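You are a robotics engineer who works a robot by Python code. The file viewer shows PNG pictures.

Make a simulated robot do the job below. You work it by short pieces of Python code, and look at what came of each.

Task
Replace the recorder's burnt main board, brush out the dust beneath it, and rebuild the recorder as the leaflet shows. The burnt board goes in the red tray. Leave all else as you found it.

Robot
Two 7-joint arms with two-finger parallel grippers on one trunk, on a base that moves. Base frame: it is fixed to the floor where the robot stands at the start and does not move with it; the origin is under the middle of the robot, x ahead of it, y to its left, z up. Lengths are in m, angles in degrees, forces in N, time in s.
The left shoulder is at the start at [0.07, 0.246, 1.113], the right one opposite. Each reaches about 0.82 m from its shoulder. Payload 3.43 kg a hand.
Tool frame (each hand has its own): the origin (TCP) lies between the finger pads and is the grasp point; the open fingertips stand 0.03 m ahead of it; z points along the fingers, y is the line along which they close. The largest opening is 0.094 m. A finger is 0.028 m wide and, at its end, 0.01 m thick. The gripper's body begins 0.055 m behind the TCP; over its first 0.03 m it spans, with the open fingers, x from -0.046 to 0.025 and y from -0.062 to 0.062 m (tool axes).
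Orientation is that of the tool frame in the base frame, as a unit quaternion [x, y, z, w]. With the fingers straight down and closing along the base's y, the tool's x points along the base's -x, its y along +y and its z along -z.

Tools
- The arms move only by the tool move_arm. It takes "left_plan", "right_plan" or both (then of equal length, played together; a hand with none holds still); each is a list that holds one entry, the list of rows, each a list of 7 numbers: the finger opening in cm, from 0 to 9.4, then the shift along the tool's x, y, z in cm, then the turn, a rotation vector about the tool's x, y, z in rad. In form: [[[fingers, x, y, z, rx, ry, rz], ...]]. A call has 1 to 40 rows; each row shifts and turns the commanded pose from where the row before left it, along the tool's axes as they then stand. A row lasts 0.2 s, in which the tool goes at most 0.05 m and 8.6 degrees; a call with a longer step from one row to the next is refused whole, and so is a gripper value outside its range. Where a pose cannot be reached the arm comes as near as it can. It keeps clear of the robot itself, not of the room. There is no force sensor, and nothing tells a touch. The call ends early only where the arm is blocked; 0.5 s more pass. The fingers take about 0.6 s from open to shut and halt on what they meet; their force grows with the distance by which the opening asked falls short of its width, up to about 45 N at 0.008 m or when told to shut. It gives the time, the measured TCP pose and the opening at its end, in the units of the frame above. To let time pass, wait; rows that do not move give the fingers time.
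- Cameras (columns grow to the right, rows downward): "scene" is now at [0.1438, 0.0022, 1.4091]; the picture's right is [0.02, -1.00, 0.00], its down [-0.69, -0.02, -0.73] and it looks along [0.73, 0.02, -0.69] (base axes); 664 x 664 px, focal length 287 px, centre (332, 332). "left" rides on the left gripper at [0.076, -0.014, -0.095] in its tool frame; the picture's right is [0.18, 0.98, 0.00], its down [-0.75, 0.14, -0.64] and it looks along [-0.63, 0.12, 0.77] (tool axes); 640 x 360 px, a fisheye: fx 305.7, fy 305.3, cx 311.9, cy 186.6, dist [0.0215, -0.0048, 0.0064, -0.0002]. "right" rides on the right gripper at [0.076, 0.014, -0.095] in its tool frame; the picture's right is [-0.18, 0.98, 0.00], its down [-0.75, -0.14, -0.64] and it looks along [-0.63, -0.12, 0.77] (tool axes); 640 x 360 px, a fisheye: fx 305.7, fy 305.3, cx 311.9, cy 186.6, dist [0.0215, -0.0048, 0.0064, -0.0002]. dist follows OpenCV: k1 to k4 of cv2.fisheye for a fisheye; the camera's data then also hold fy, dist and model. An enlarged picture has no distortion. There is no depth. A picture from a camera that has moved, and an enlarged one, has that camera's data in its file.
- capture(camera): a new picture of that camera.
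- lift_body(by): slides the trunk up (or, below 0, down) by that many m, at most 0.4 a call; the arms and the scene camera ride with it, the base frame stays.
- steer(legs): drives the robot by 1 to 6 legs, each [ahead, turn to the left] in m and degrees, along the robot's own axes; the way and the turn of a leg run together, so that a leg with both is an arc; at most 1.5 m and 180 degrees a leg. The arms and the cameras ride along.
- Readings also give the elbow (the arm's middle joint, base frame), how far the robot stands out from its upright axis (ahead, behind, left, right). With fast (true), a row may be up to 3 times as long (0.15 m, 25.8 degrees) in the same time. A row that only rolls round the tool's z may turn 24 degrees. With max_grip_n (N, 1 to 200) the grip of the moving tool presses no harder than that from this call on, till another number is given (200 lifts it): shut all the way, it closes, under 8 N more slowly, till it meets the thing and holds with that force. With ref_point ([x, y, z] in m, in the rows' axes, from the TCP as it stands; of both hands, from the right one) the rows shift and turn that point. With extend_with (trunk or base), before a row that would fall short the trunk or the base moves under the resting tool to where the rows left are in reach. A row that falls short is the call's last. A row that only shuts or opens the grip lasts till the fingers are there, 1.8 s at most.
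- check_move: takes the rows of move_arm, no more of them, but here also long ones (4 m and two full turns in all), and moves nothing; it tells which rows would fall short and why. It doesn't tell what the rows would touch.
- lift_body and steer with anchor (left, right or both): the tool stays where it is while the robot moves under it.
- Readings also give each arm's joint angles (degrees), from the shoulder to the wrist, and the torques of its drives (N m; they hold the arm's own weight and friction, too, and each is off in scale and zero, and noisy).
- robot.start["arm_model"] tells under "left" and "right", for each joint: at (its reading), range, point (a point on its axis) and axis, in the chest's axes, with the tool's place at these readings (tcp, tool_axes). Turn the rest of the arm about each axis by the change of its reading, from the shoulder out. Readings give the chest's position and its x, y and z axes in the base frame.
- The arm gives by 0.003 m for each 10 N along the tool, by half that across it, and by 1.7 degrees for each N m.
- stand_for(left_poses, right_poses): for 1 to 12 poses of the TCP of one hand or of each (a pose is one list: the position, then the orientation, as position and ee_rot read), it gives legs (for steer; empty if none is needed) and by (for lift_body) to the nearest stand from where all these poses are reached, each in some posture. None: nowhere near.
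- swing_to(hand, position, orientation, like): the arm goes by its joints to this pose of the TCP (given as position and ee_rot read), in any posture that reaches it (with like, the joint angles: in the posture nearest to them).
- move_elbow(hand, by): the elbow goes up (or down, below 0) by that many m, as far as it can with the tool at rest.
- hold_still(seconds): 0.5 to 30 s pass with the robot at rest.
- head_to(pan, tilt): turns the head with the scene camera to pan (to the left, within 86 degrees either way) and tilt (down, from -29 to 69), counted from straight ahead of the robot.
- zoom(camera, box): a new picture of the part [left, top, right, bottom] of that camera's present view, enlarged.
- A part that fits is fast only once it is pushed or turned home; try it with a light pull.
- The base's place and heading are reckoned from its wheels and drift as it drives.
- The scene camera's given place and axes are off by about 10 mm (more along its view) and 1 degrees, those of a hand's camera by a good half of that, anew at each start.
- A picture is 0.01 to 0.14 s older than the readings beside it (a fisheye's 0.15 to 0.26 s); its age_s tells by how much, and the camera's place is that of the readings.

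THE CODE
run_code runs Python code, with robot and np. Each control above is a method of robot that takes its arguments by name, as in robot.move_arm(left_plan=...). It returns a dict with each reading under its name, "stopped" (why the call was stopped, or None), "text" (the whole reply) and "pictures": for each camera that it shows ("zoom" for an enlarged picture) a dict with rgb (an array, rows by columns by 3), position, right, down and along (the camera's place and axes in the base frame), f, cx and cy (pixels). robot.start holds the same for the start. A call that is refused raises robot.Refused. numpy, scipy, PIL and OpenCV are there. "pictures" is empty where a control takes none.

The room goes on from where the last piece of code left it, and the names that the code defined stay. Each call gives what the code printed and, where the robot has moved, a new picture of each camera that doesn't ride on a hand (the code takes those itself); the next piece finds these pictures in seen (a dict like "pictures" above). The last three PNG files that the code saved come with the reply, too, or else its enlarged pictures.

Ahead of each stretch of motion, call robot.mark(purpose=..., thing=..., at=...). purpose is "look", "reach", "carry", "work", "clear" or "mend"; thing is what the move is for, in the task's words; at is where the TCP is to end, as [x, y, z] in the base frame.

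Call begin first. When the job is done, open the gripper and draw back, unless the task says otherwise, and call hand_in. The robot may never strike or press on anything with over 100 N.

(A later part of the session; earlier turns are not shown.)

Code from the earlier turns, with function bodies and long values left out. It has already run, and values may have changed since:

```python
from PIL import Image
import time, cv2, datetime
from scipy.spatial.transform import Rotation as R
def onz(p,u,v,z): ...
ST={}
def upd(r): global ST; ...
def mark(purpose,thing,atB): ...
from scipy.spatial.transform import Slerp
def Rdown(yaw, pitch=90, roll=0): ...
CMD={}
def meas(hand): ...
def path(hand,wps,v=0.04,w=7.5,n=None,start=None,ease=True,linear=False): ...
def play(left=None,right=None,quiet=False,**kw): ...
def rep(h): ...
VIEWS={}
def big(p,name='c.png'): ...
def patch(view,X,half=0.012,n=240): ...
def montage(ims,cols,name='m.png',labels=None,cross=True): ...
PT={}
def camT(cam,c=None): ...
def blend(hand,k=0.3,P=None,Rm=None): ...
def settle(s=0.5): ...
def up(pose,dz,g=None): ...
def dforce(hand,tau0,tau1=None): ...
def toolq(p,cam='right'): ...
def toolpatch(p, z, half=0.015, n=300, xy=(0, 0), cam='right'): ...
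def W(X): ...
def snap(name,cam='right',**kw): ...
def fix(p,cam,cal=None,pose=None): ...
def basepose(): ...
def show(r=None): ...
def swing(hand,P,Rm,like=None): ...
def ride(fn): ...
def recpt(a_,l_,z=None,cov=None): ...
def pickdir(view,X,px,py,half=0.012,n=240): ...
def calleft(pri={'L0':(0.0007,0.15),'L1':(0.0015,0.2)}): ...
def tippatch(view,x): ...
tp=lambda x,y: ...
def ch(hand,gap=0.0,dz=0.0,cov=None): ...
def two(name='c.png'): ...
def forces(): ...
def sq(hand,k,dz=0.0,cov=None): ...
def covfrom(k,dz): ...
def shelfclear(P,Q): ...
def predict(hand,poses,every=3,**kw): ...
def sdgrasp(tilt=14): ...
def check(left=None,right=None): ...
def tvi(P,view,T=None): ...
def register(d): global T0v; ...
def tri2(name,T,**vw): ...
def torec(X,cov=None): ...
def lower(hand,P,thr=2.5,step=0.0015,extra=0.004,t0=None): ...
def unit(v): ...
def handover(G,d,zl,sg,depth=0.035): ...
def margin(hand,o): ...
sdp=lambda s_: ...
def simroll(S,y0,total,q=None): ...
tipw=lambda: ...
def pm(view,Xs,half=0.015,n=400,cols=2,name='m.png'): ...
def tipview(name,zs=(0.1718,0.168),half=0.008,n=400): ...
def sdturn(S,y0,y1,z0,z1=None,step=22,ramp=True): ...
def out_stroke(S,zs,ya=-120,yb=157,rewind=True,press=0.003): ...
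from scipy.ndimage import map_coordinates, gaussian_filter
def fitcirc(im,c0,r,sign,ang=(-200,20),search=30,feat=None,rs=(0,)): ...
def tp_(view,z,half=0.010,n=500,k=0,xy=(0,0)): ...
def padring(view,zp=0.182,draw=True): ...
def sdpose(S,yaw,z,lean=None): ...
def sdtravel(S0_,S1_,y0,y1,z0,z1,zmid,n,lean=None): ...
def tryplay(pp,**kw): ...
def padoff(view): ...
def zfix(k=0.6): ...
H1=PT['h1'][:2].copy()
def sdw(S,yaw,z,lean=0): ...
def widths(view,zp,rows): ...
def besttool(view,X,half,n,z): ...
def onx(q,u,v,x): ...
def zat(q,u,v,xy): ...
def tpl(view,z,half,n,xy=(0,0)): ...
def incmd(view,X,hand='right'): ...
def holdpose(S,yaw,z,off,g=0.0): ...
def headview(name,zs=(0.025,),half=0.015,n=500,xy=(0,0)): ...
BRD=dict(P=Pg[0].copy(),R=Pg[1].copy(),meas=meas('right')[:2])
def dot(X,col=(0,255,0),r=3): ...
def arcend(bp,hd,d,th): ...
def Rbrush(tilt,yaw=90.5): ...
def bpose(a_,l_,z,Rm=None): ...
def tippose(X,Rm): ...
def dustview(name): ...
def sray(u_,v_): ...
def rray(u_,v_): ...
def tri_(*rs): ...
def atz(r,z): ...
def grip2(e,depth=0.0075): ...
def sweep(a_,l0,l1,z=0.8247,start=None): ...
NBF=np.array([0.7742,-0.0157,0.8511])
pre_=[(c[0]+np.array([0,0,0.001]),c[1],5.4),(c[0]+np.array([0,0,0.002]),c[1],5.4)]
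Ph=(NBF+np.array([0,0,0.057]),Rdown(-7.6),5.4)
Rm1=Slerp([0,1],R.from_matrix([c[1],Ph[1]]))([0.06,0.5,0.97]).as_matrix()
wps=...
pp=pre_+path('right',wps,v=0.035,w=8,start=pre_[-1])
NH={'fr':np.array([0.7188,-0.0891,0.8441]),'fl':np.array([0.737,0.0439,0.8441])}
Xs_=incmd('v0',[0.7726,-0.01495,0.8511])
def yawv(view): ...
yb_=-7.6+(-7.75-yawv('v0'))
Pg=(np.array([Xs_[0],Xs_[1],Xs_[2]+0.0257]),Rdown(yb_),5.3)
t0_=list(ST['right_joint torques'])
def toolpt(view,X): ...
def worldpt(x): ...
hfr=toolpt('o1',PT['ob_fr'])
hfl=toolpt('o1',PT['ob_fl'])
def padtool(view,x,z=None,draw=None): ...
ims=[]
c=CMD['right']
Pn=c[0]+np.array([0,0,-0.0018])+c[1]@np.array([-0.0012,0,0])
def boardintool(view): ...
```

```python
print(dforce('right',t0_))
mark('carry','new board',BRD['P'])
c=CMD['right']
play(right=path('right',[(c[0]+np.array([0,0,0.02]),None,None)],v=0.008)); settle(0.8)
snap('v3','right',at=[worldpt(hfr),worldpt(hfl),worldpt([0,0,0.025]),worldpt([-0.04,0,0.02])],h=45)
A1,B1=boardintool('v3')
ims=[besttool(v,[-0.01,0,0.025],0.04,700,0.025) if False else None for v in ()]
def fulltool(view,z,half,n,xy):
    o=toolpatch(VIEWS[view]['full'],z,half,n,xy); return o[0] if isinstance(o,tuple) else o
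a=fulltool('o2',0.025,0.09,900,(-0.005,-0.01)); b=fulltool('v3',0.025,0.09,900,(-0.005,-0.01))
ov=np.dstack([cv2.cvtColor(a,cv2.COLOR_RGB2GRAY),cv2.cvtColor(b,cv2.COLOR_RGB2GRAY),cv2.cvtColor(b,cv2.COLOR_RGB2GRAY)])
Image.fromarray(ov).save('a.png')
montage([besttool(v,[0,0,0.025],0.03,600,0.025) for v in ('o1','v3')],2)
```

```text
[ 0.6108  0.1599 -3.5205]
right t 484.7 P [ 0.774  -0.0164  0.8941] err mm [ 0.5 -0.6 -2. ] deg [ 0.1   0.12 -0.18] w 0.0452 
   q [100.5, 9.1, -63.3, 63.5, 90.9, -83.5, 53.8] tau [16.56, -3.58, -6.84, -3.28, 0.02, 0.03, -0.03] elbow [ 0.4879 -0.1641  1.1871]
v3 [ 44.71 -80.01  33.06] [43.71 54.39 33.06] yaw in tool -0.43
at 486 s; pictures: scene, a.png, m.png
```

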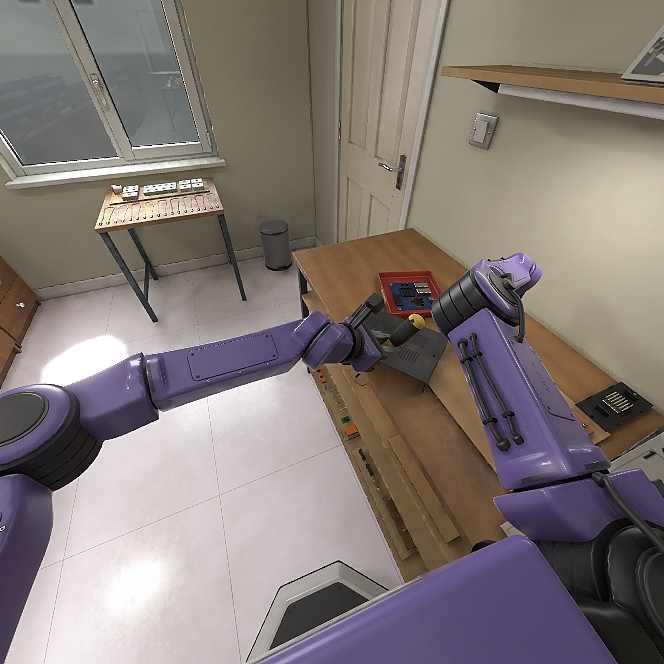

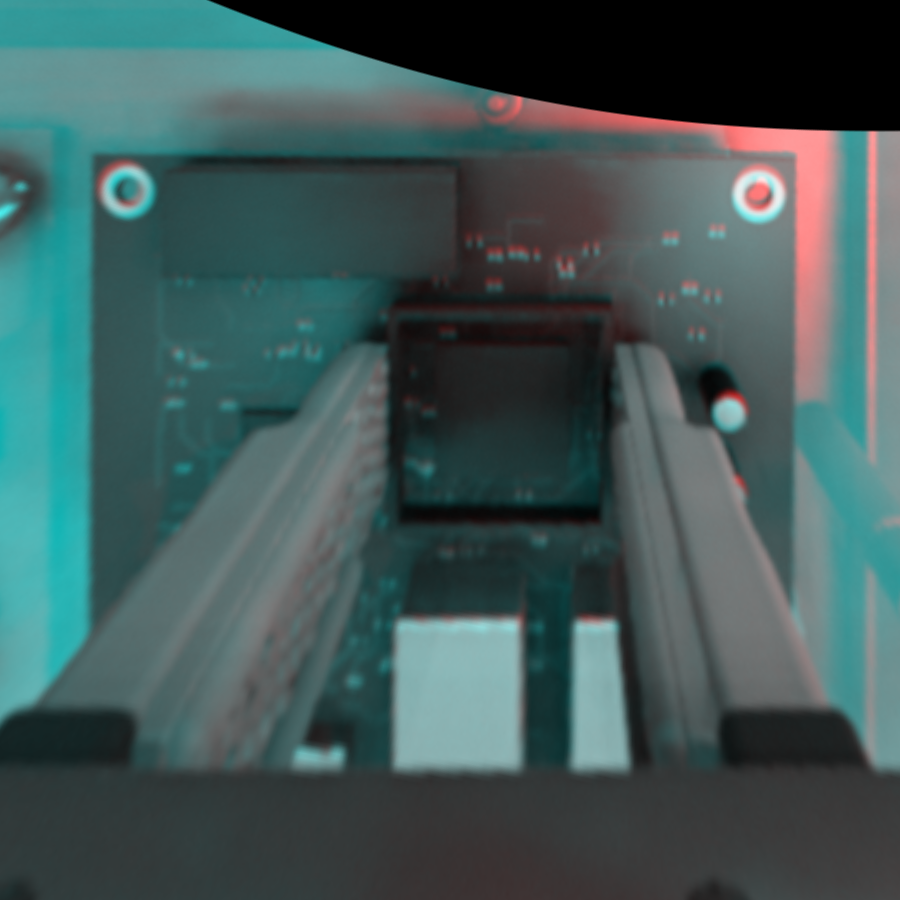

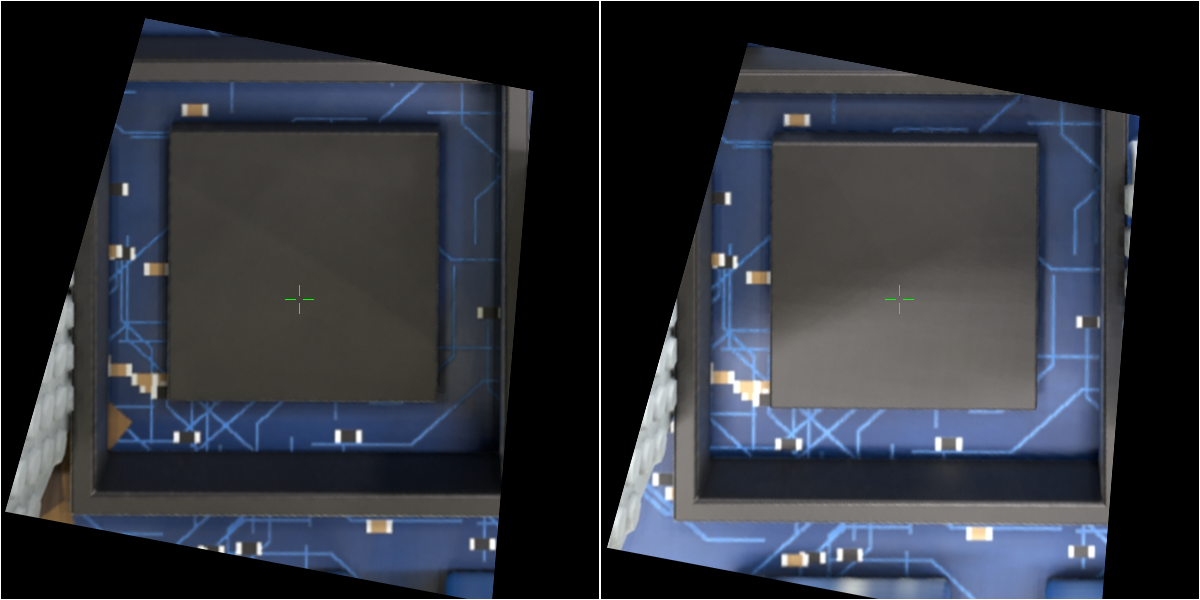

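```python
blend('right',0.4)
Pseat=BRD['meas'][0]+BRD['R']@np.array([0.00145,-0.00017,0]); Pseat[2]=0.8667+0.0003; Rseat=Rdown(3.15)
c=CMD['right']
wps=[(np.array([0.785,-0.05,0.93]),Rdown(-6),0.0),(np.array([0.85,-0.27,0.942]),Rdown(0),0.0),(Pseat+np.array([-0.002,0.012,0.07]),Rseat,0.0),(Pseat+np.array([0,0,0.045]),Rseat,0.0),(Pseat+np.array([0,0,0.012]),Rseat,0.0)]
pp=path('right',wps[:4],v=0.03); pp+=path('right',wps[4:],v=0.015,start=pp[-1])
for P,Rm,g in pp[-8:]: print(np.round(P-Pseat,4))
o=predict('right',pp,4)
play(right=pp); settle()
snap('v4','right',at=[worldpt(hfr),worldpt(hfl),PT['pin_f'],PT['postL']],h=45)
big(VIEWS['v4']['full'],'c.png')
xf=toolpt('o2',PT['pin_f']); xp=toolpt('o2',PT['postL'])
montage([besttool(v,x,0.0125,500,x[2]+dz) for v,dz in (('o2',0),('v4',0.001)) for x in (xf,xp,hfl)],3)
```

```text
[-0.0088  0.0475  0.0727]
[-0.004   0.0228  0.0712]
[-0.0009  0.0058  0.0619]
[0.    0.    0.045]
[0.     0.     0.0395]
[0.     0.     0.0285]
[0.     0.     0.0175]
[0.    0.    0.012]
0 [103.   8. -64.  67.  91. -84.  51.] elbow [ 0.486 -0.159  1.198] wrist [ 0.777 -0.025  1.098] leaf 0.266 shelf 0.268 err 0.0
4 [109.   9. -70.  83.  91. -83.  31.] elbow [ 0.492 -0.168  1.23 ] wrist [ 0.809 -0.125  1.128] leaf 0.241 shelf 0.23 err 0.0
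8 [111.  17. -76.  93.  93. -82.   9.] elbow [ 0.531 -0.187  1.239] wrist [ 0.844 -0.245  1.132] leaf 0.171 shelf 0.215 err 0.0
12 [113.  31. -83.  94.  95. -83. -10.] elbow [ 0.59  -0.226  1.236] wrist [ 0.873 -0.373  1.131] leaf 0.126 shelf 0.204 err 0.0
16 [112.  43. -83.  91.  96. -81. -21.] elbow [ 0.634 -0.264  1.217] wrist [ 0.888 -0.45   1.102] leaf 0.103 shelf 0.218 err 0.0
20 [109.  45. -78.  89.  97. -77. -23.] elbow [ 0.64  -0.268  1.203] wrist [ 0.888 -0.45   1.069] leaf 0.087 shelf 0.239 err 0.0001
right t 490.3 P [ 0.8887 -0.4508  0.8784] err mm [ 0.5 -0.6 -0.6] deg [-0.13  0.09  0.14] w 0.0452 
   q [109.5, 45.3, -77.7, 89.3, 96.1, -76.3, -23.2] tau [4.4, -7.1, -7.72, -2.05, 0.06, 0.06, -0.03] elbow [ 0.6385 -0.2697  1.2078]
at 491 s; pictures: scene, c.png, m.png
```

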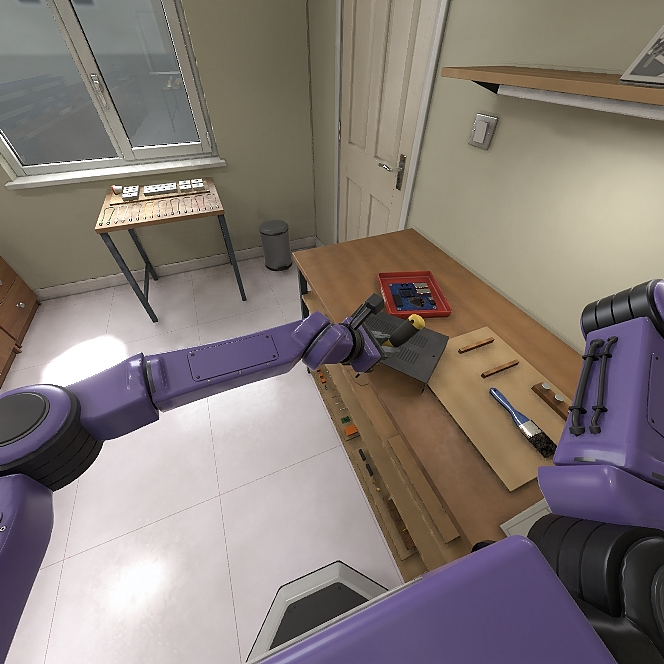

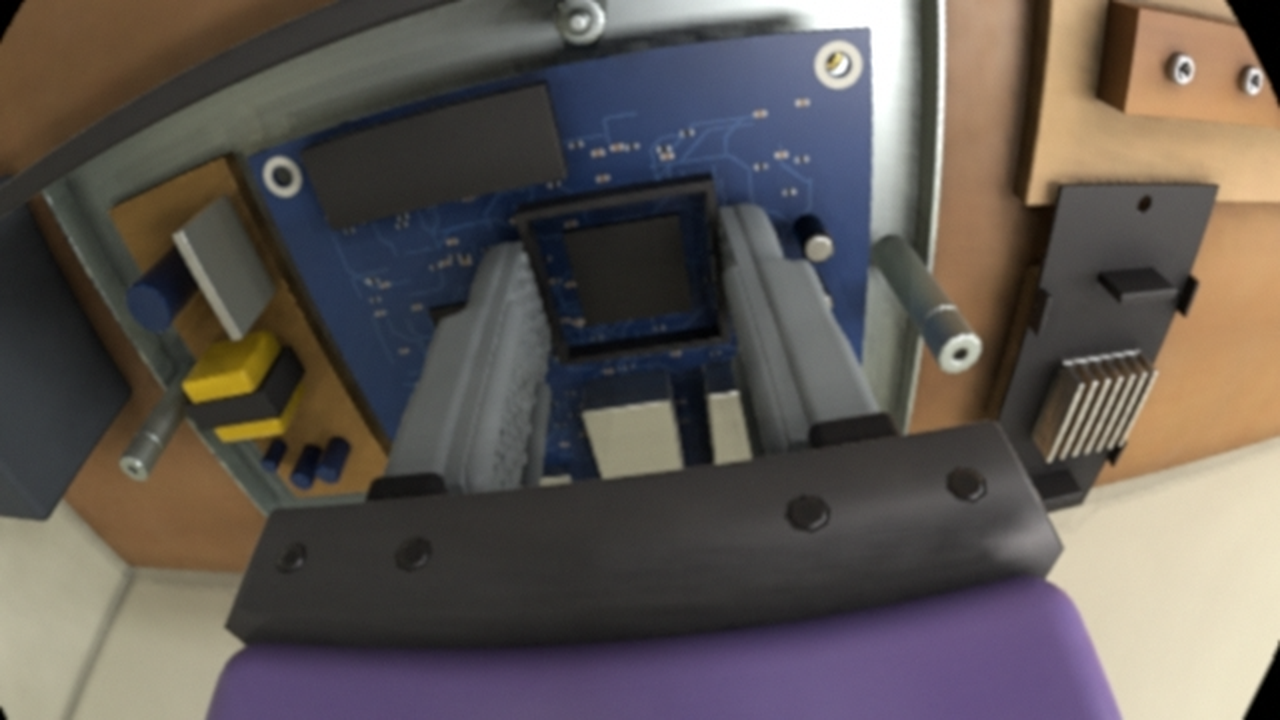

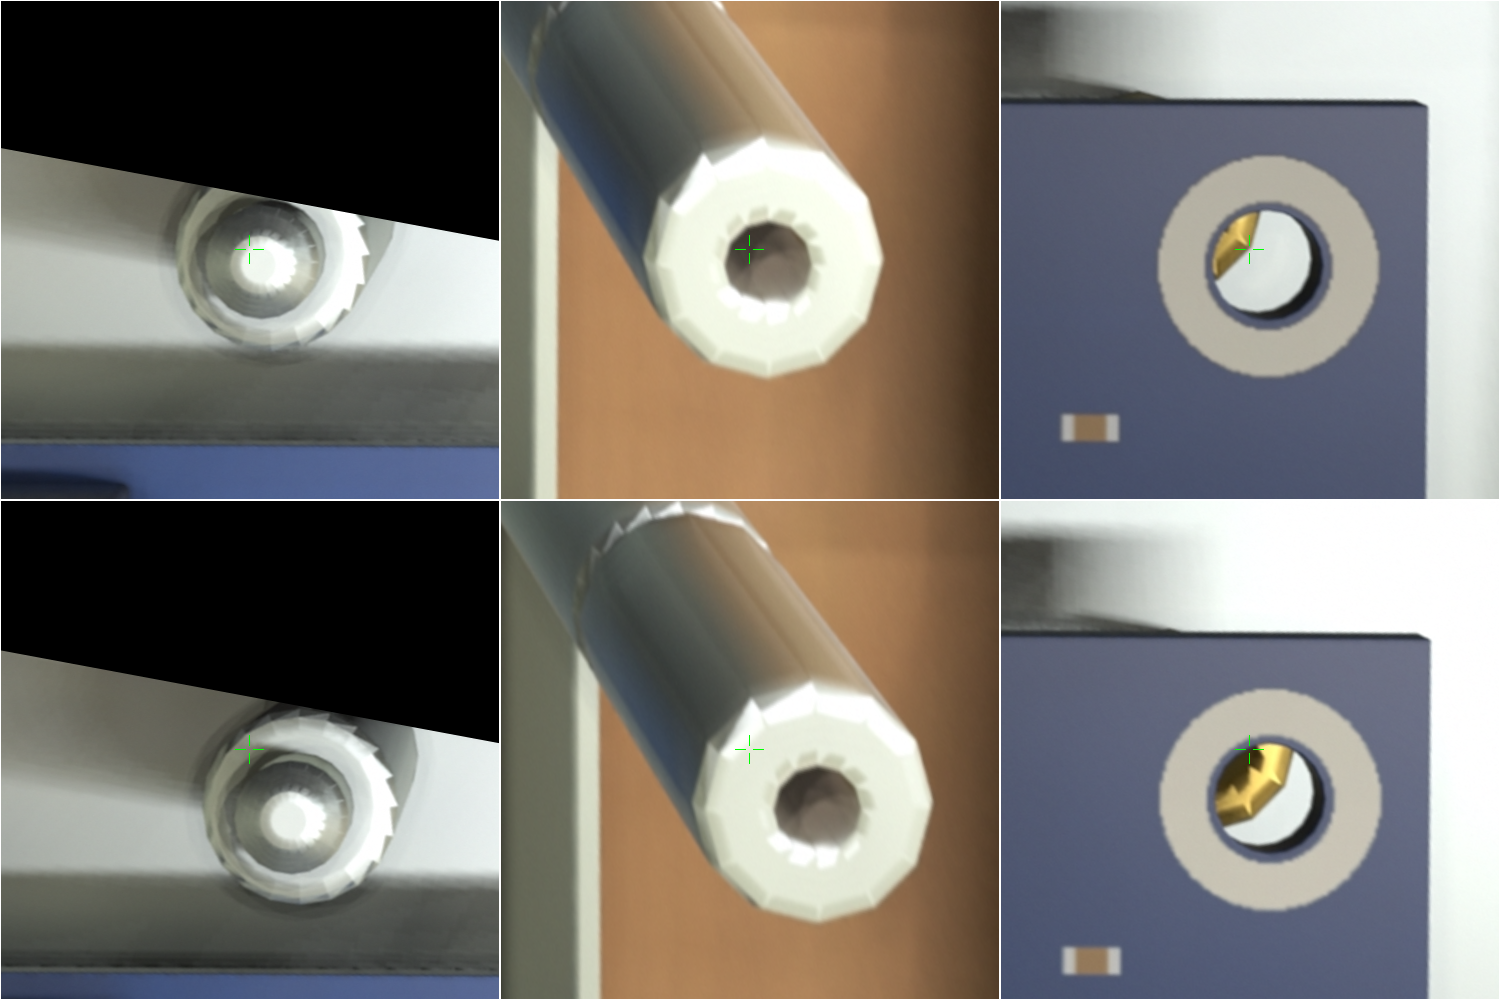

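```python
from scipy.optimize import least_squares as lsq
TC=np.array(toolq(VIEWS['v4']['full'],'right')['position'])
def shift(a,b,m):
    ga=cv2.cvtColor(a,cv2.COLOR_RGB2GRAY).astype(np.float32); gb=cv2.cvtColor(b,cv2.COLOR_RGB2GRAY).astype(np.float32)
    def ed(g):
        g=gaussian_filter(g,2.0); gx,gy=np.gradient(g); return np.sqrt(np.hypot(gx,gy)).astype(np.float32)
    ea,eb=ed(ga),ed(gb); r=cv2.matchTemplate(eb,ea[m:-m,m:-m],cv2.TM_CCOEFF_NORMED); _,s,_,l=cv2.minMaxLoc(r)
    return l[0]-m,l[1]-m,s
def relpose(ref,cur,feats,half=0.012,n=300,m=70,full=False,show=True,tilt=0.15):
    obs=[]; ims=[]
    for nm,X in feats.items():
        x=toolpt(ref,X)
        g=(lambda v: fulltool(v,x[2],half,n,(x[0],x[1]))) if (full or nm.endswith('_')) else (lambda v: besttool(v,x,half,n,x[2]))
        a,b=g(ref),g(cur); dx,dy,s=shift(a,b,m); k=2*half/n
        obs.append((nm,x,np.array([x[0]-dy*k,x[1]+dx*k]),s)); ims+= [a,b]
    def f(p):
        Rm=R.from_rotvec(np.radians(p[3:6])).as_matrix(); r=[]
        for nm,x,o,s in obs:
            y=Rm@x+p[:3]/1000; y=TC+(y-TC)*(x[2]-TC[2])/(y[2]-TC[2])
            r+=list((y[:2]-o)*1000/0.2*(s>0.45))
        return np.r_[r,p[3]/tilt,p[4]/tilt,p[2]/5]
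    s=lsq(f,np.zeros(6),loss='soft_l1',f_scale=1.5)
    for (nm,x,o,sc_),r in zip(obs,s.fun[:-3].reshape(-1,2)): print(nm,np.round((o-x[:2])*1000,2),'score',round(sc_,2),'res mm',np.round(r*0.2,2))
    print('things moved in the tool frame by mm',np.round(s.x[:3],2),'deg',np.round(s.x[3:],2))
    if show: montage(ims,4)
    return R.from_rotvec(np.radians(s.x[3:6])).as_matrix(),s.x[:3]/1000
q=fix(VIEWS['o2']['full'],'right')
feats={'pin_f':PT['pin_f']+np.array([0.002,0,-0.002]),'postL':PT['postL'],'postR_':np.array(onz(q,123/2,460/2,0.8746)),'psu_fl_':np.array(onz(q,220/2,148/2,0.829)),'psu_fr_':np.array(onz(q,106/2,202/2,0.829)),'trafo_':np.array(onz(q,178/2,382/2,0.848)),'postLbase_':np.array(onz(q,886/2,245/2,0.824))}
Rr1,tr1=relpose('o2','v4',feats)
```

```text
pin_f [-0.64  2.72] score 0.51 res mm [-1.94 -0.82]
postL [-1.36  1.84] score 0.97 res mm [0.03 0.19]
postR_ [-3.92  2.96] score 0.88 res mm [ 0.11 -0.02]
psu_fl_ [-3.52  1.84] score 0.86 res mm [0.07 0.32]
psu_fr_ [-3.84  2.24] score 0.81 res mm [-0.06 -0.08]
trafo_ [-3.76  2.8 ] score 0.95 res mm [ 0.05 -0.06]
postLbase_ [-1.68  2.  ] score 0.86 res mm [0.11 0.06]
things moved in the tool frame by mm [-2.65  2.4   0.64] deg [ 0.13 -0.01 -0.46]
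at 491 s; pictures: m.png
```

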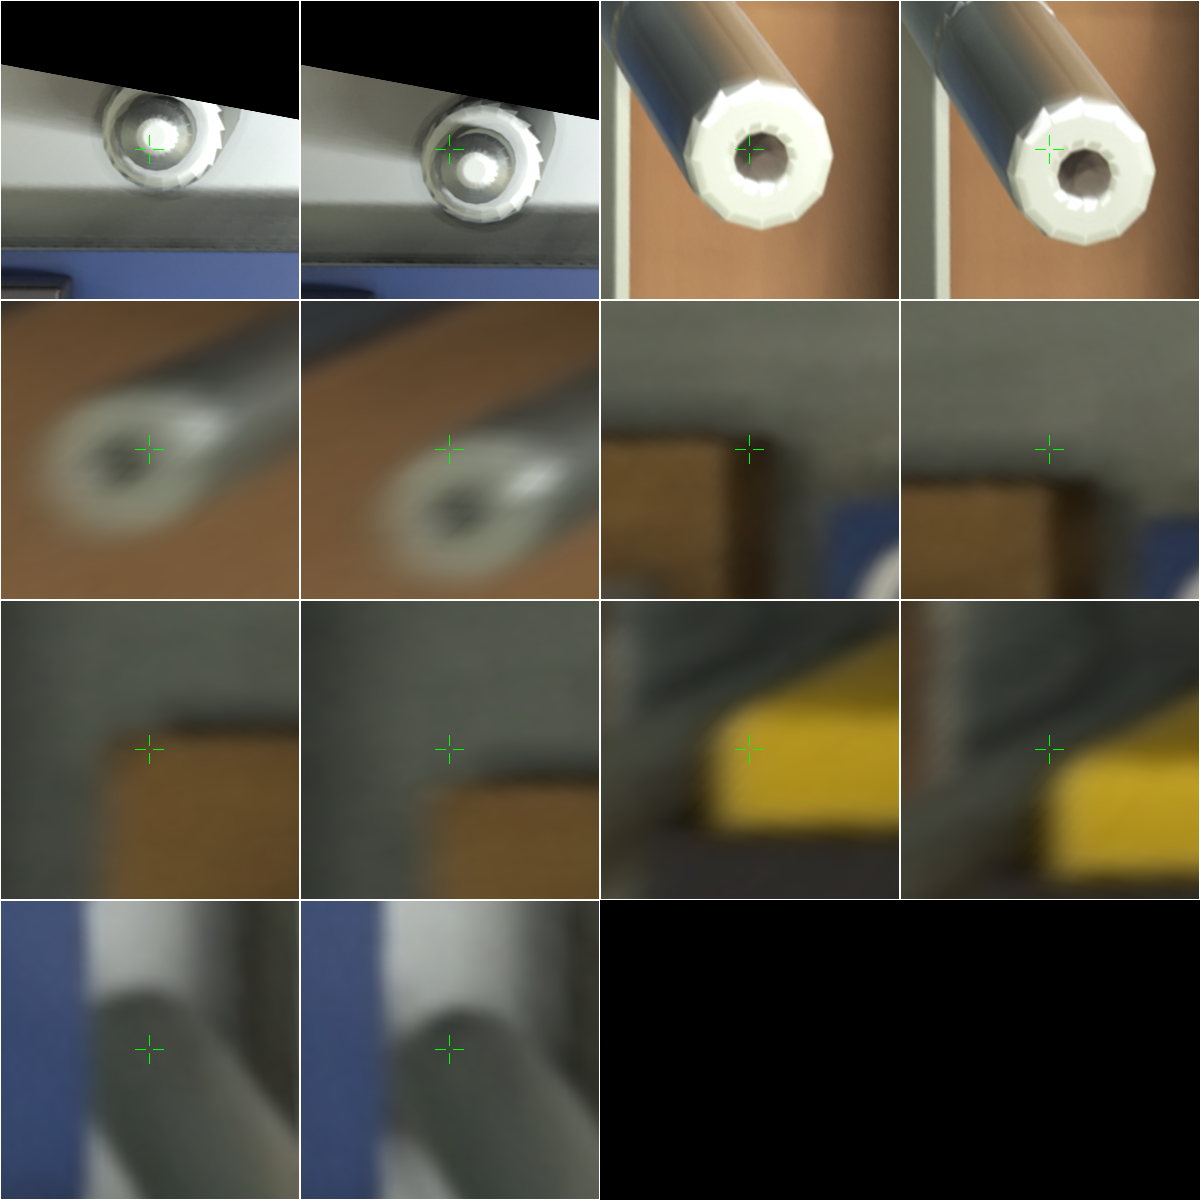

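```python
upd(robot.move_elbow(hand='right',by=0.055)); rep('right')
c=CMD['right']
Pn=c[0]+c[1]@np.array([-0.00075,0.0020,0]); Rn=c[1]@R.from_euler('z',-0.56,degrees=True).as_matrix()
play(right=[(Pn,Rn,0.0)]); settle()
snap('v5','right',at=[worldpt(hfr),worldpt(hfl),PT['pin_f'],PT['postL']],h=45)
A1,B1=boardintool('v5')
feats.pop('pin_f',None)
Rr1,tr1=relpose('o2','v5',feats,show=False)
montage([besttool(v,x,0.0125,500,x[2]+dz) for v,dz in (('o2',0),('v5',0.001)) for x in (xf,hfr,hfl)],3)
o=predict('right',[up(tuple(CMD['right']),-0.012)],1)
```

```text
right t 491.9 P [ 0.8889 -0.4511  0.8787] err mm [ 0.6 -1.  -0.3] deg [-0.11 -0.02  0.14] w 0.0452 
   q [130.6, 47.9, -80.3, 89.4, 73.4, -62.3, -21.6] tau [3.05, -12.38, -5.97, -4.34, -0.02, -0.03, 0.04] elbow [ 0.6465 -0.3114  1.2557]
right t 492.5 P [ 0.8879 -0.4478  0.879 ] err mm [-1.   0.3  0. ] deg [-0.13  0.09  0.34] w 0.0452 
   q [130.5, 47.8, -80.0, 89.2, 73.2, -62.4, -21.6] tau [2.86, -12.31, -5.65, -4.19, 0.04, 0.01, -0.05] elbow [ 0.6465 -0.3085  1.2541]
v5 [ 44.79 -80.01  33.06] [43.63 54.39 33.06] yaw in tool -0.5
postL [-1.2 -0.8] score 0.98 res mm [-0.08  0.05]
postR_ [-1.2   1.44] score 0.84 res mm [-0.15  0.01]
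psu_fl_ [-2.08  0.56] score 0.91 res mm [0.01 0.01]
psu_fr_ [-2.08  0.96] score 0.81 res mm [-0.   -0.01]
trafo_ [-1.76  0.96] score 0.97 res mm [0.16 0.03]
postLbase_ [-1.68 -0.48] score 0.92 res mm [ 0.07 -0.1 ]
things moved in the tool frame by mm [-2.12 -0.22  0.93] deg [-0.01 -0.07 -0.02]
0 [130.  49. -78.  89.  73. -61. -22.] elbow [ 0.651 -0.311  1.25 ] wrist [ 0.889 -0.448  1.057] leaf 0.105 shelf 0.214 err 0.0
at 493 s; pictures: scene, m.png
```

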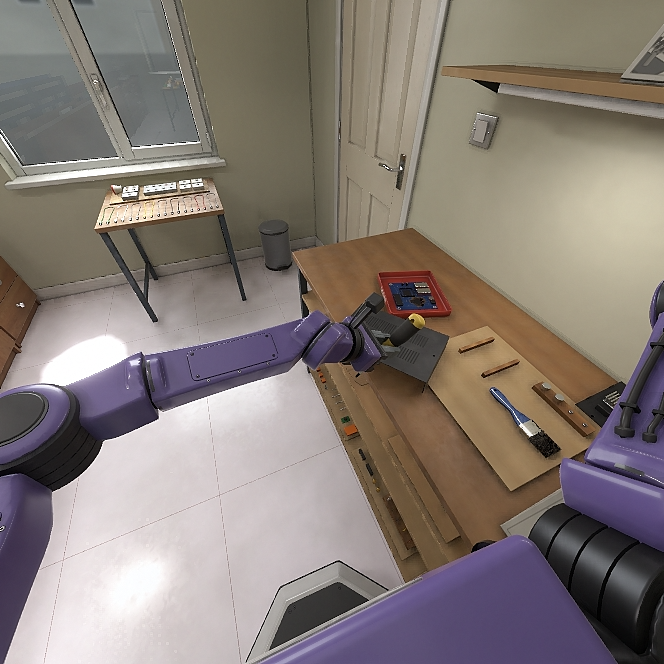

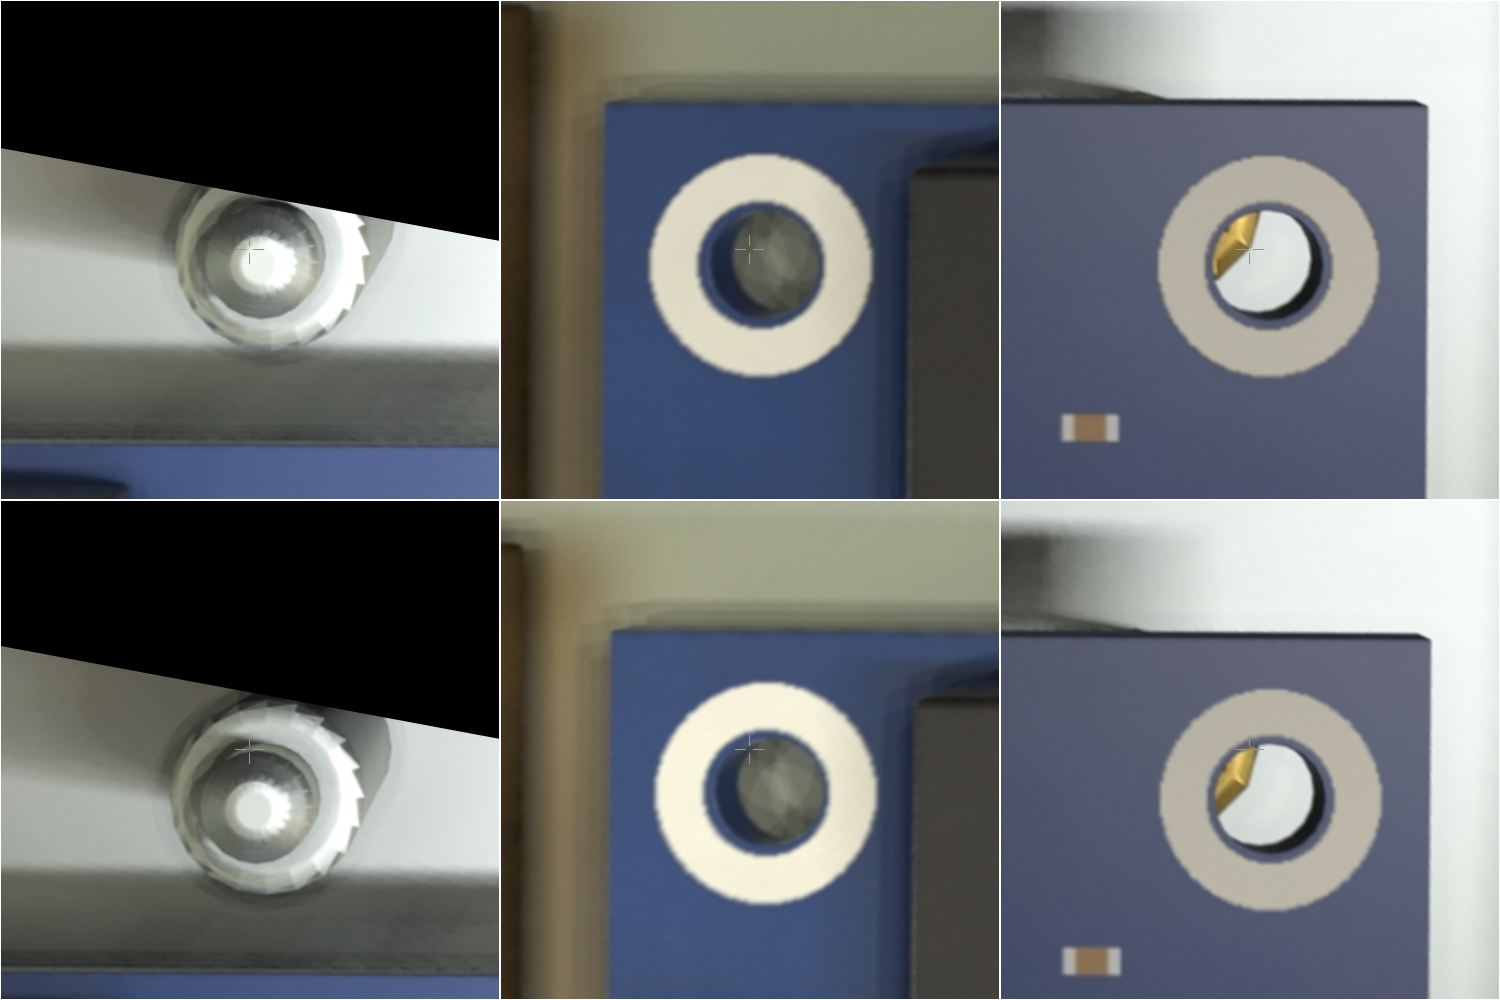

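```python
t0_=list(ST['right_joint torques']); c=CMD['right']; z0=c[0][2]
mark('work','new board',c[0]-np.array([0,0,0.012]))
for dz in (0.008,0.0115,0.0135,0.015):
    P=c[0].copy(); P[2]=z0-dz
    play(right=path('right',[(P,None,None)],v=0.003,ease=False),quiet=True)
    F_=dforce('right',t0_); print(dz,np.round(F_,1),np.round(meas('right')[0],4))
    if F_[2]<-4: break
settle()
snap('v6','right',at=[worldpt(hfr),worldpt(hfl),PT['pin_f'],PT['postL']],h=45)
A1,B1=boardintool('v6')
Rr1,tr1=relpose('o1','v6',{k:v for k,v in feats.items()},show=False)
montage([besttool(v,x,0.0125,500,x[2]+dz) for v,dz in (('o1',0),('v6',0.001)) for x in (hfr,hfl)],2)
```

```text
0.008 [-0.2  0.   0.3] [ 0.8887 -0.4482  0.8707]
0.0115 [ 0.5  0.6 -0.7] [ 0.8894 -0.4479  0.8677]
0.0135 [-0.5  1.  -1.8] [ 0.8884 -0.4492  0.8671]
0.015 [ 0.1  0.4 -6.2] [ 0.8883 -0.4492  0.867 ]
v6 [ 44.65 -80.11  32.99] [43.81 54.28 32.99] yaw in tool -0.36
postL [-1.12 -0.72] score 0.93 res mm [ 0.04 -0.04]
postR_ [-0.4   2.08] score 0.92 res mm [ 0.03 -0.06]
psu_fl_ [-1.36  0.64] score 0.92 res mm [-0.03  0.08]
psu_fr_ [-1.2  1.2] score 0.84 res mm [-0.1 -0. ]
trafo_ [-0.8   1.36] score 0.96 res mm [ 0.08 -0.02]
postLbase_ [-1.28 -0.56] score 0.95 res mm [-0.01  0.05]
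things moved in the tool frame by mm [-1.74 -0.21  0.85] deg [-0.09  0.08  0.08]
at 496 s; pictures: scene, m.png
```

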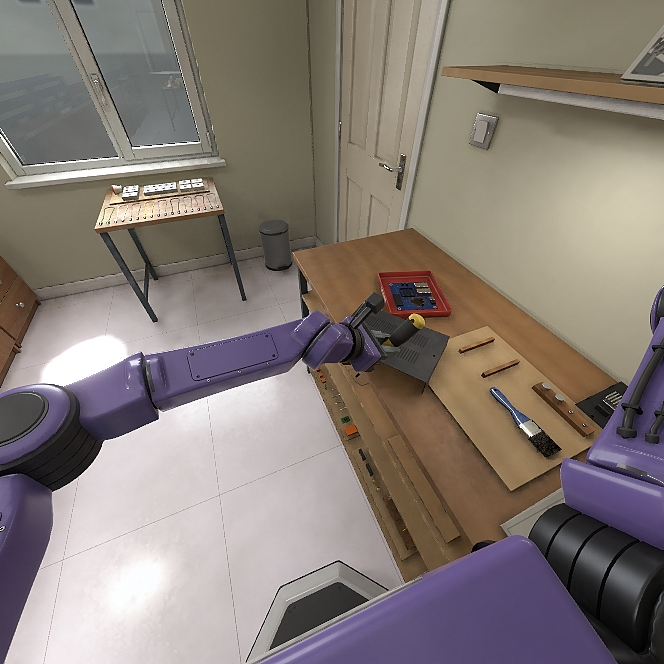

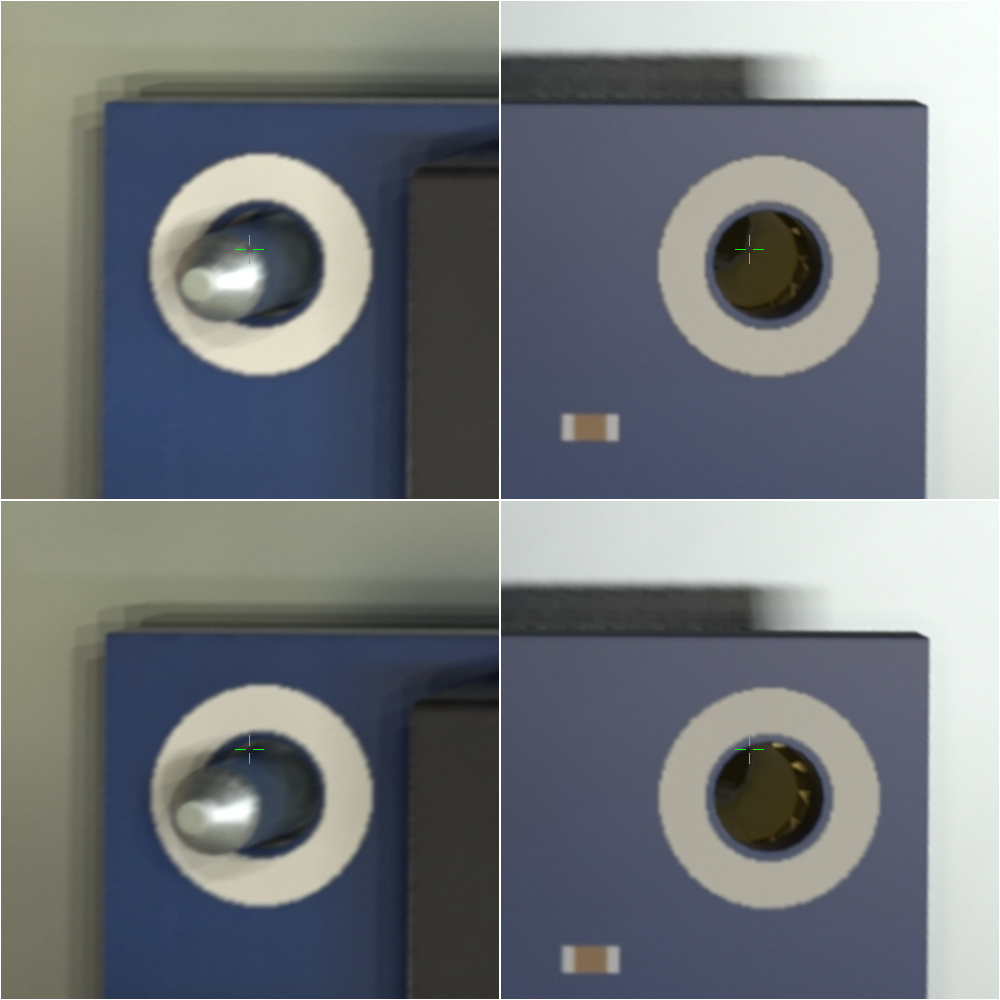

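```python
BRD2=dict(P=CMD['right'][0].copy(),R=CMD['right'][1].copy(),meas=meas('right')[:2])
c=CMD['right']; yb=np.degrees(np.arctan2(-c[1][1,0],-c[1][0,0])); print(yb)
pre_=[(c[0]+np.array([0,0,0.0025]),c[1],5.3),(c[0]+np.array([0,0,0.0035]),c[1],5.3)]
Ph=(np.array([H1[0]+0.0005,H1[1],0.893]),Rdown(3.5),1.6)
wps=[(c[0]+np.array([0,0,0.035]),c[1],5.3),(np.array([0.862,-0.385,0.922]),Rdown(3.5),3.5),(Ph[0]+np.array([0.003,-0.012,0.018]),Rdown(3.5),1.8),Ph]
pp=pre_+path('right',wps,v=0.03,start=pre_[-1])
mark('clear','new board',wps[0][0]); mark('reach','front-left board screw',Ph[0])
play(right=pp); settle()
S1=PT['h1']+np.array([0,0,0.004]); S2=PT['h2']+np.array([0,0,0.004])
snap('w0','right',at=[S1,S2,recpt(-0.0628,0.104,0.834),recpt(0.0574,0.1035,0.834)],h=40)
big(VIEWS['w0']['full'],'c.png')
pm('w0',[S1,S2,recpt(-0.0628,0.104,0.834),recpt(0.0574,0.1035,0.834)],0.012,480)
```

```text
3.71
right t 499.2 P [ 0.8371 -0.2951  0.8921] err mm [ 0.3 -1.  -0.9] deg [0.07 0.25 0.02] w 0.0162 
   q [125.1, 27.5, -66.5, 97.5, 72.0, -59.6, -5.2] tau [8.58, -9.02, -5.8, -3.45, 0.0, 0.02, -0.03] elbow [ 0.5727 -0.2373  1.2819]
at 500 s; pictures: scene, c.png, m.png
```

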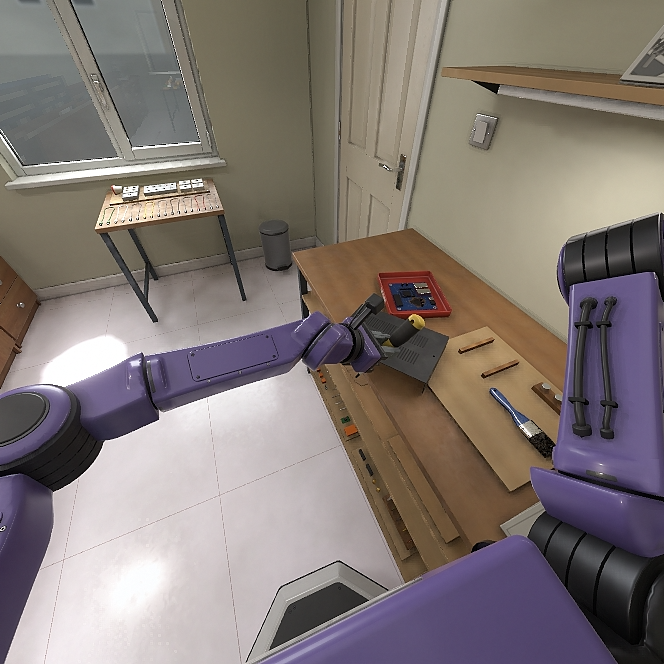

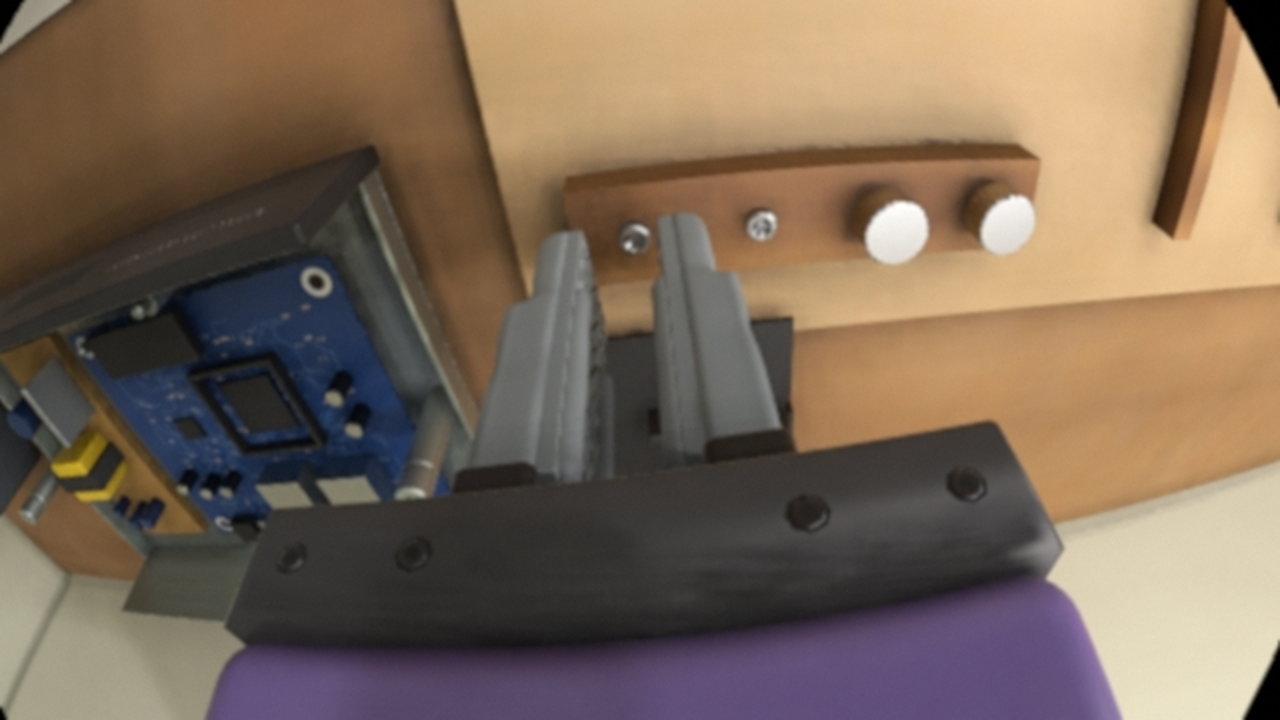

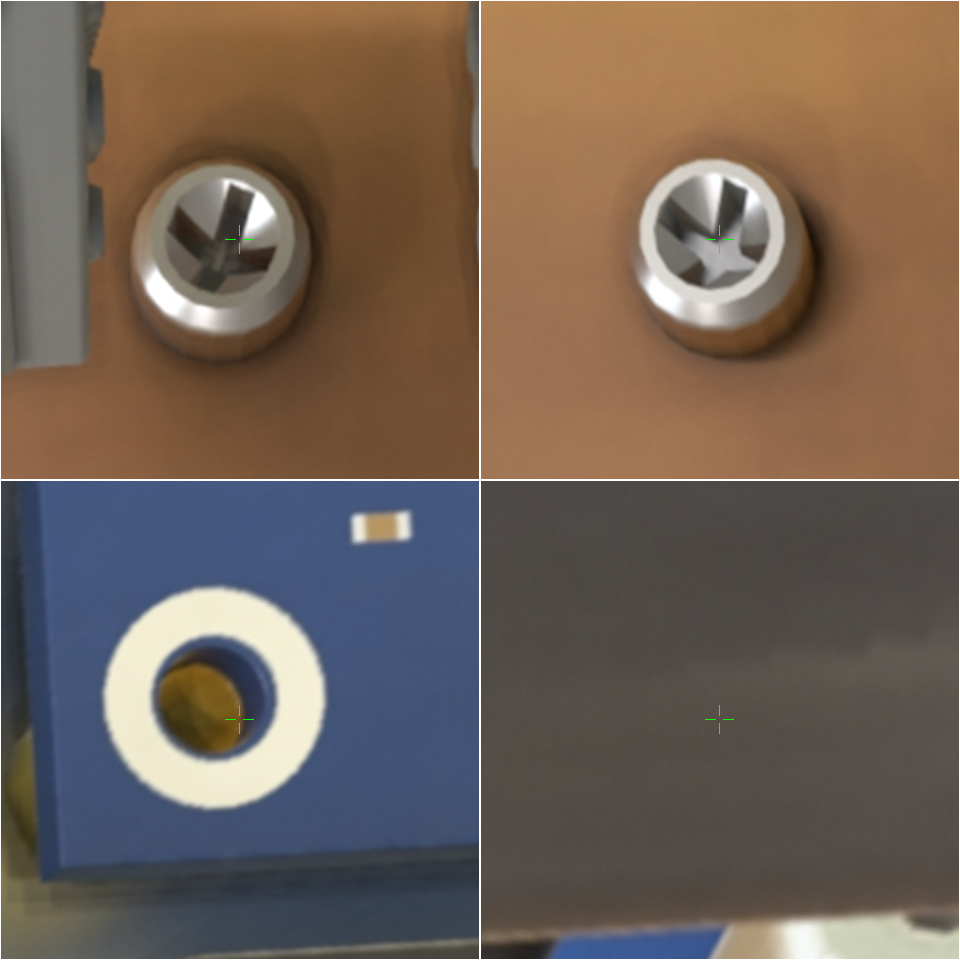

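```python
def pickscrew(view,X,yaw,off,name):
    Xs_=incmd(view,X); Pg=holdpose(Xs_[:2],yaw,Xs_[2]-0.004+0.030,off,1.5)
    play(right=path('right',[up(Pg,0.003)],v=0.008),quiet=True)
    t0_=list(ST['right_joint torques'])
    for dz in (0.0008,-0.0004,-0.0016,-0.0028):
        play(right=[up(Pg,dz)],quiet=True)
        F_=dforce('right',t0_); print(round(CMD['right'][0][2],4),np.round(F_,1),round(meas('right')[0][2],4))
        if F_[2]<-2.5: break
    c=CMD['right']
    play(right=[(c[0]+np.array([0,0,0.0006]),c[1],0.0)],max_grip_n=12)
    settle()
    ims=headview(name+'a',zs=(0.026,),xy=(off[0],0))
    play(right=path('right',[(CMD['right'][0]+np.array([0,0,0.012]),None,None)],v=0.005)); settle(0.8)
    ims+=headview(name+'b',zs=(0.026,0.036),xy=(off[0],0))
    montage(ims,3)
pickscrew('w0',S1+np.array([0.0002,0.00085,0]),3.5,np.array([0.002,0,0.026]),'w1')
```

```text
0.8736 [ 0.2 -0.2 -1.3] 0.8742
0.8724 [ 0.9 -0.1 -3.4] 0.8718
right t 503.7 P [ 0.8384 -0.2928  0.8719] err mm [-0.5 -0.2 -1.1] deg [0.07 0.25 0.02] w 0.008 
   q [122.5, 29.3, -64.2, 95.9, 73.3, -58.1, -6.1] tau [7.49, -7.26, -4.62, -3.61, 0.08, 0.17, 0.01] elbow [ 0.5827 -0.2351  1.265 ]
right t 505.4 P [ 0.8383 -0.2937  0.885 ] err mm [-0.6 -1.1 -0. ] deg [0.07 0.25 0.02] w 0.008 
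   q [123.9, 28.4, -65.6, 96.5, 72.7, -59.2, -5.4] tau [8.49, -8.76, -5.75, -3.48, -0.01, -0.05, 0.02] elbow [ 0.5759 -0.2333  1.2745]
at 506 s; pictures: scene, m.png
```

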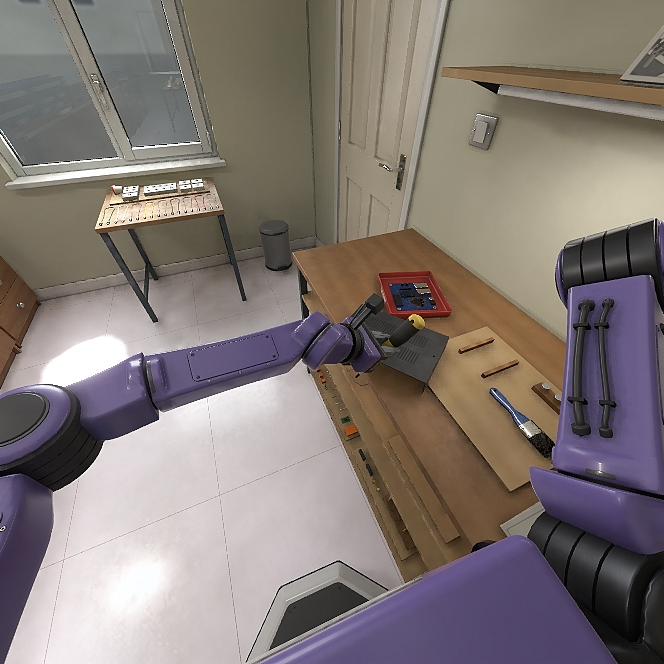

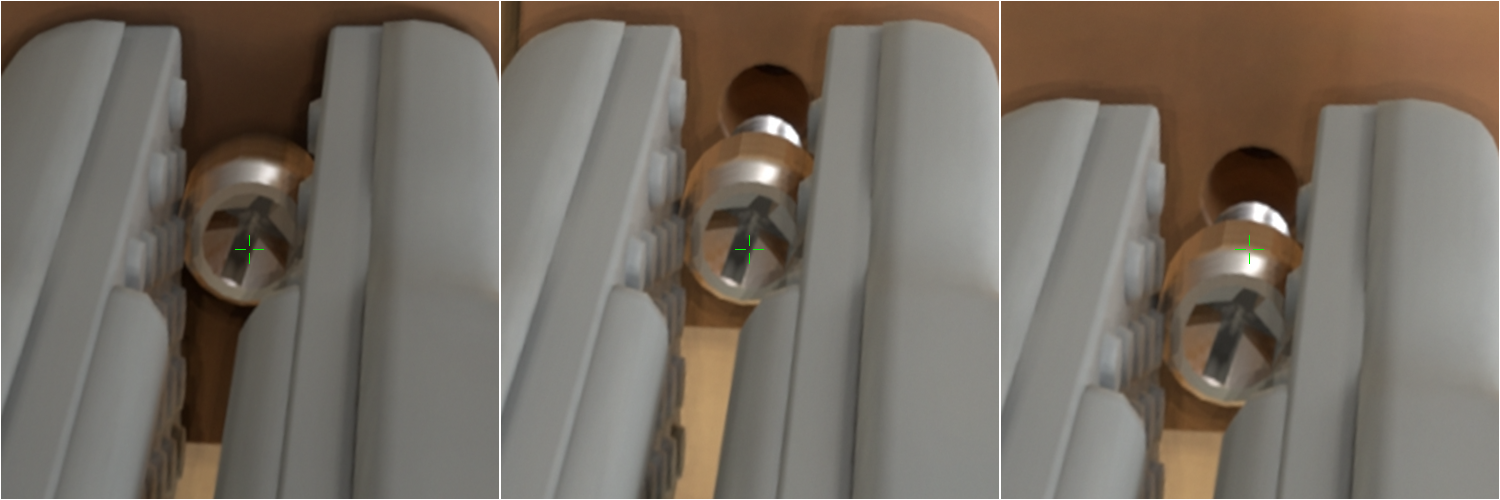

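```python
SO=np.array([0.0027,0.0,0.036])
HF=recpt(-0.0628,0.104,0.834)+np.array([0.0011,0.0013,0]); print(HF)
c=CMD['right']; Ph=holdpose(HF[:2],3.5,0.876,SO)
wps=[(np.array([0.840,-0.315,0.899]),c[1],0.0),(np.array([0.8435,-0.38,0.897]),c[1],0.0),Ph]
pp=path('right',wps,v=0.02)
o=predict('right',pp+[up(Ph,-0.01)],4)
mark('carry','front-left board screw',Ph[0]-np.array([0,0,0.009]))
play(right=pp); settle()
def holeview(name,xy=(0.002,0),zb=None):
    X=CMD['right'][0]+CMD['right'][1]@np.array([xy[0],xy[1],0.038])
    snap(name,'right',at=[X],h=40)
    zb=(VIEWS[name]['full']['_pose'][0][2]-0.834) if zb is None else zb; print('board at tool z',round(zb,4))
    return [tp_(name,z,0.010,500,0,xy) for z in (0.036,zb)]
montage(holeview('w2'),2)
```

```text
[ 0.8412 -0.3974  0.834 ]
0 [125.  28. -67.  98.  73. -60.  -6.] elbow [ 0.575 -0.237  1.28 ] wrist [ 0.839 -0.301  1.082] leaf 0.124 shelf 0.233 err 0.0
4 [129.  34. -75. 101.  74. -59. -18.] elbow [ 0.598 -0.265  1.287] wrist [ 0.843 -0.378  1.087] leaf 0.104 shelf 0.219 err 0.0
7 [128.  39. -73. 100.  75. -55. -23.] elbow [ 0.617 -0.275  1.271] wrist [ 0.844 -0.397  1.056] leaf 0.088 shelf 0.225 err 0.0
right t 508.0 P [ 0.8426 -0.3978  0.8753] err mm [-1.3 -0.6 -0.7] deg [ 0.05  0.36 -0.09] w 0.008 
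   q [129.4, 37.9, -74.2, 100.5, 73.8, -56.5, -22.1] tau [4.62, -9.67, -5.43, -3.78, 0.04, 0.12, -0.04] elbow [ 0.6159 -0.2747  1.278 ]
board at tool z 0.0423
at 509 s; pictures: scene, m.png
```

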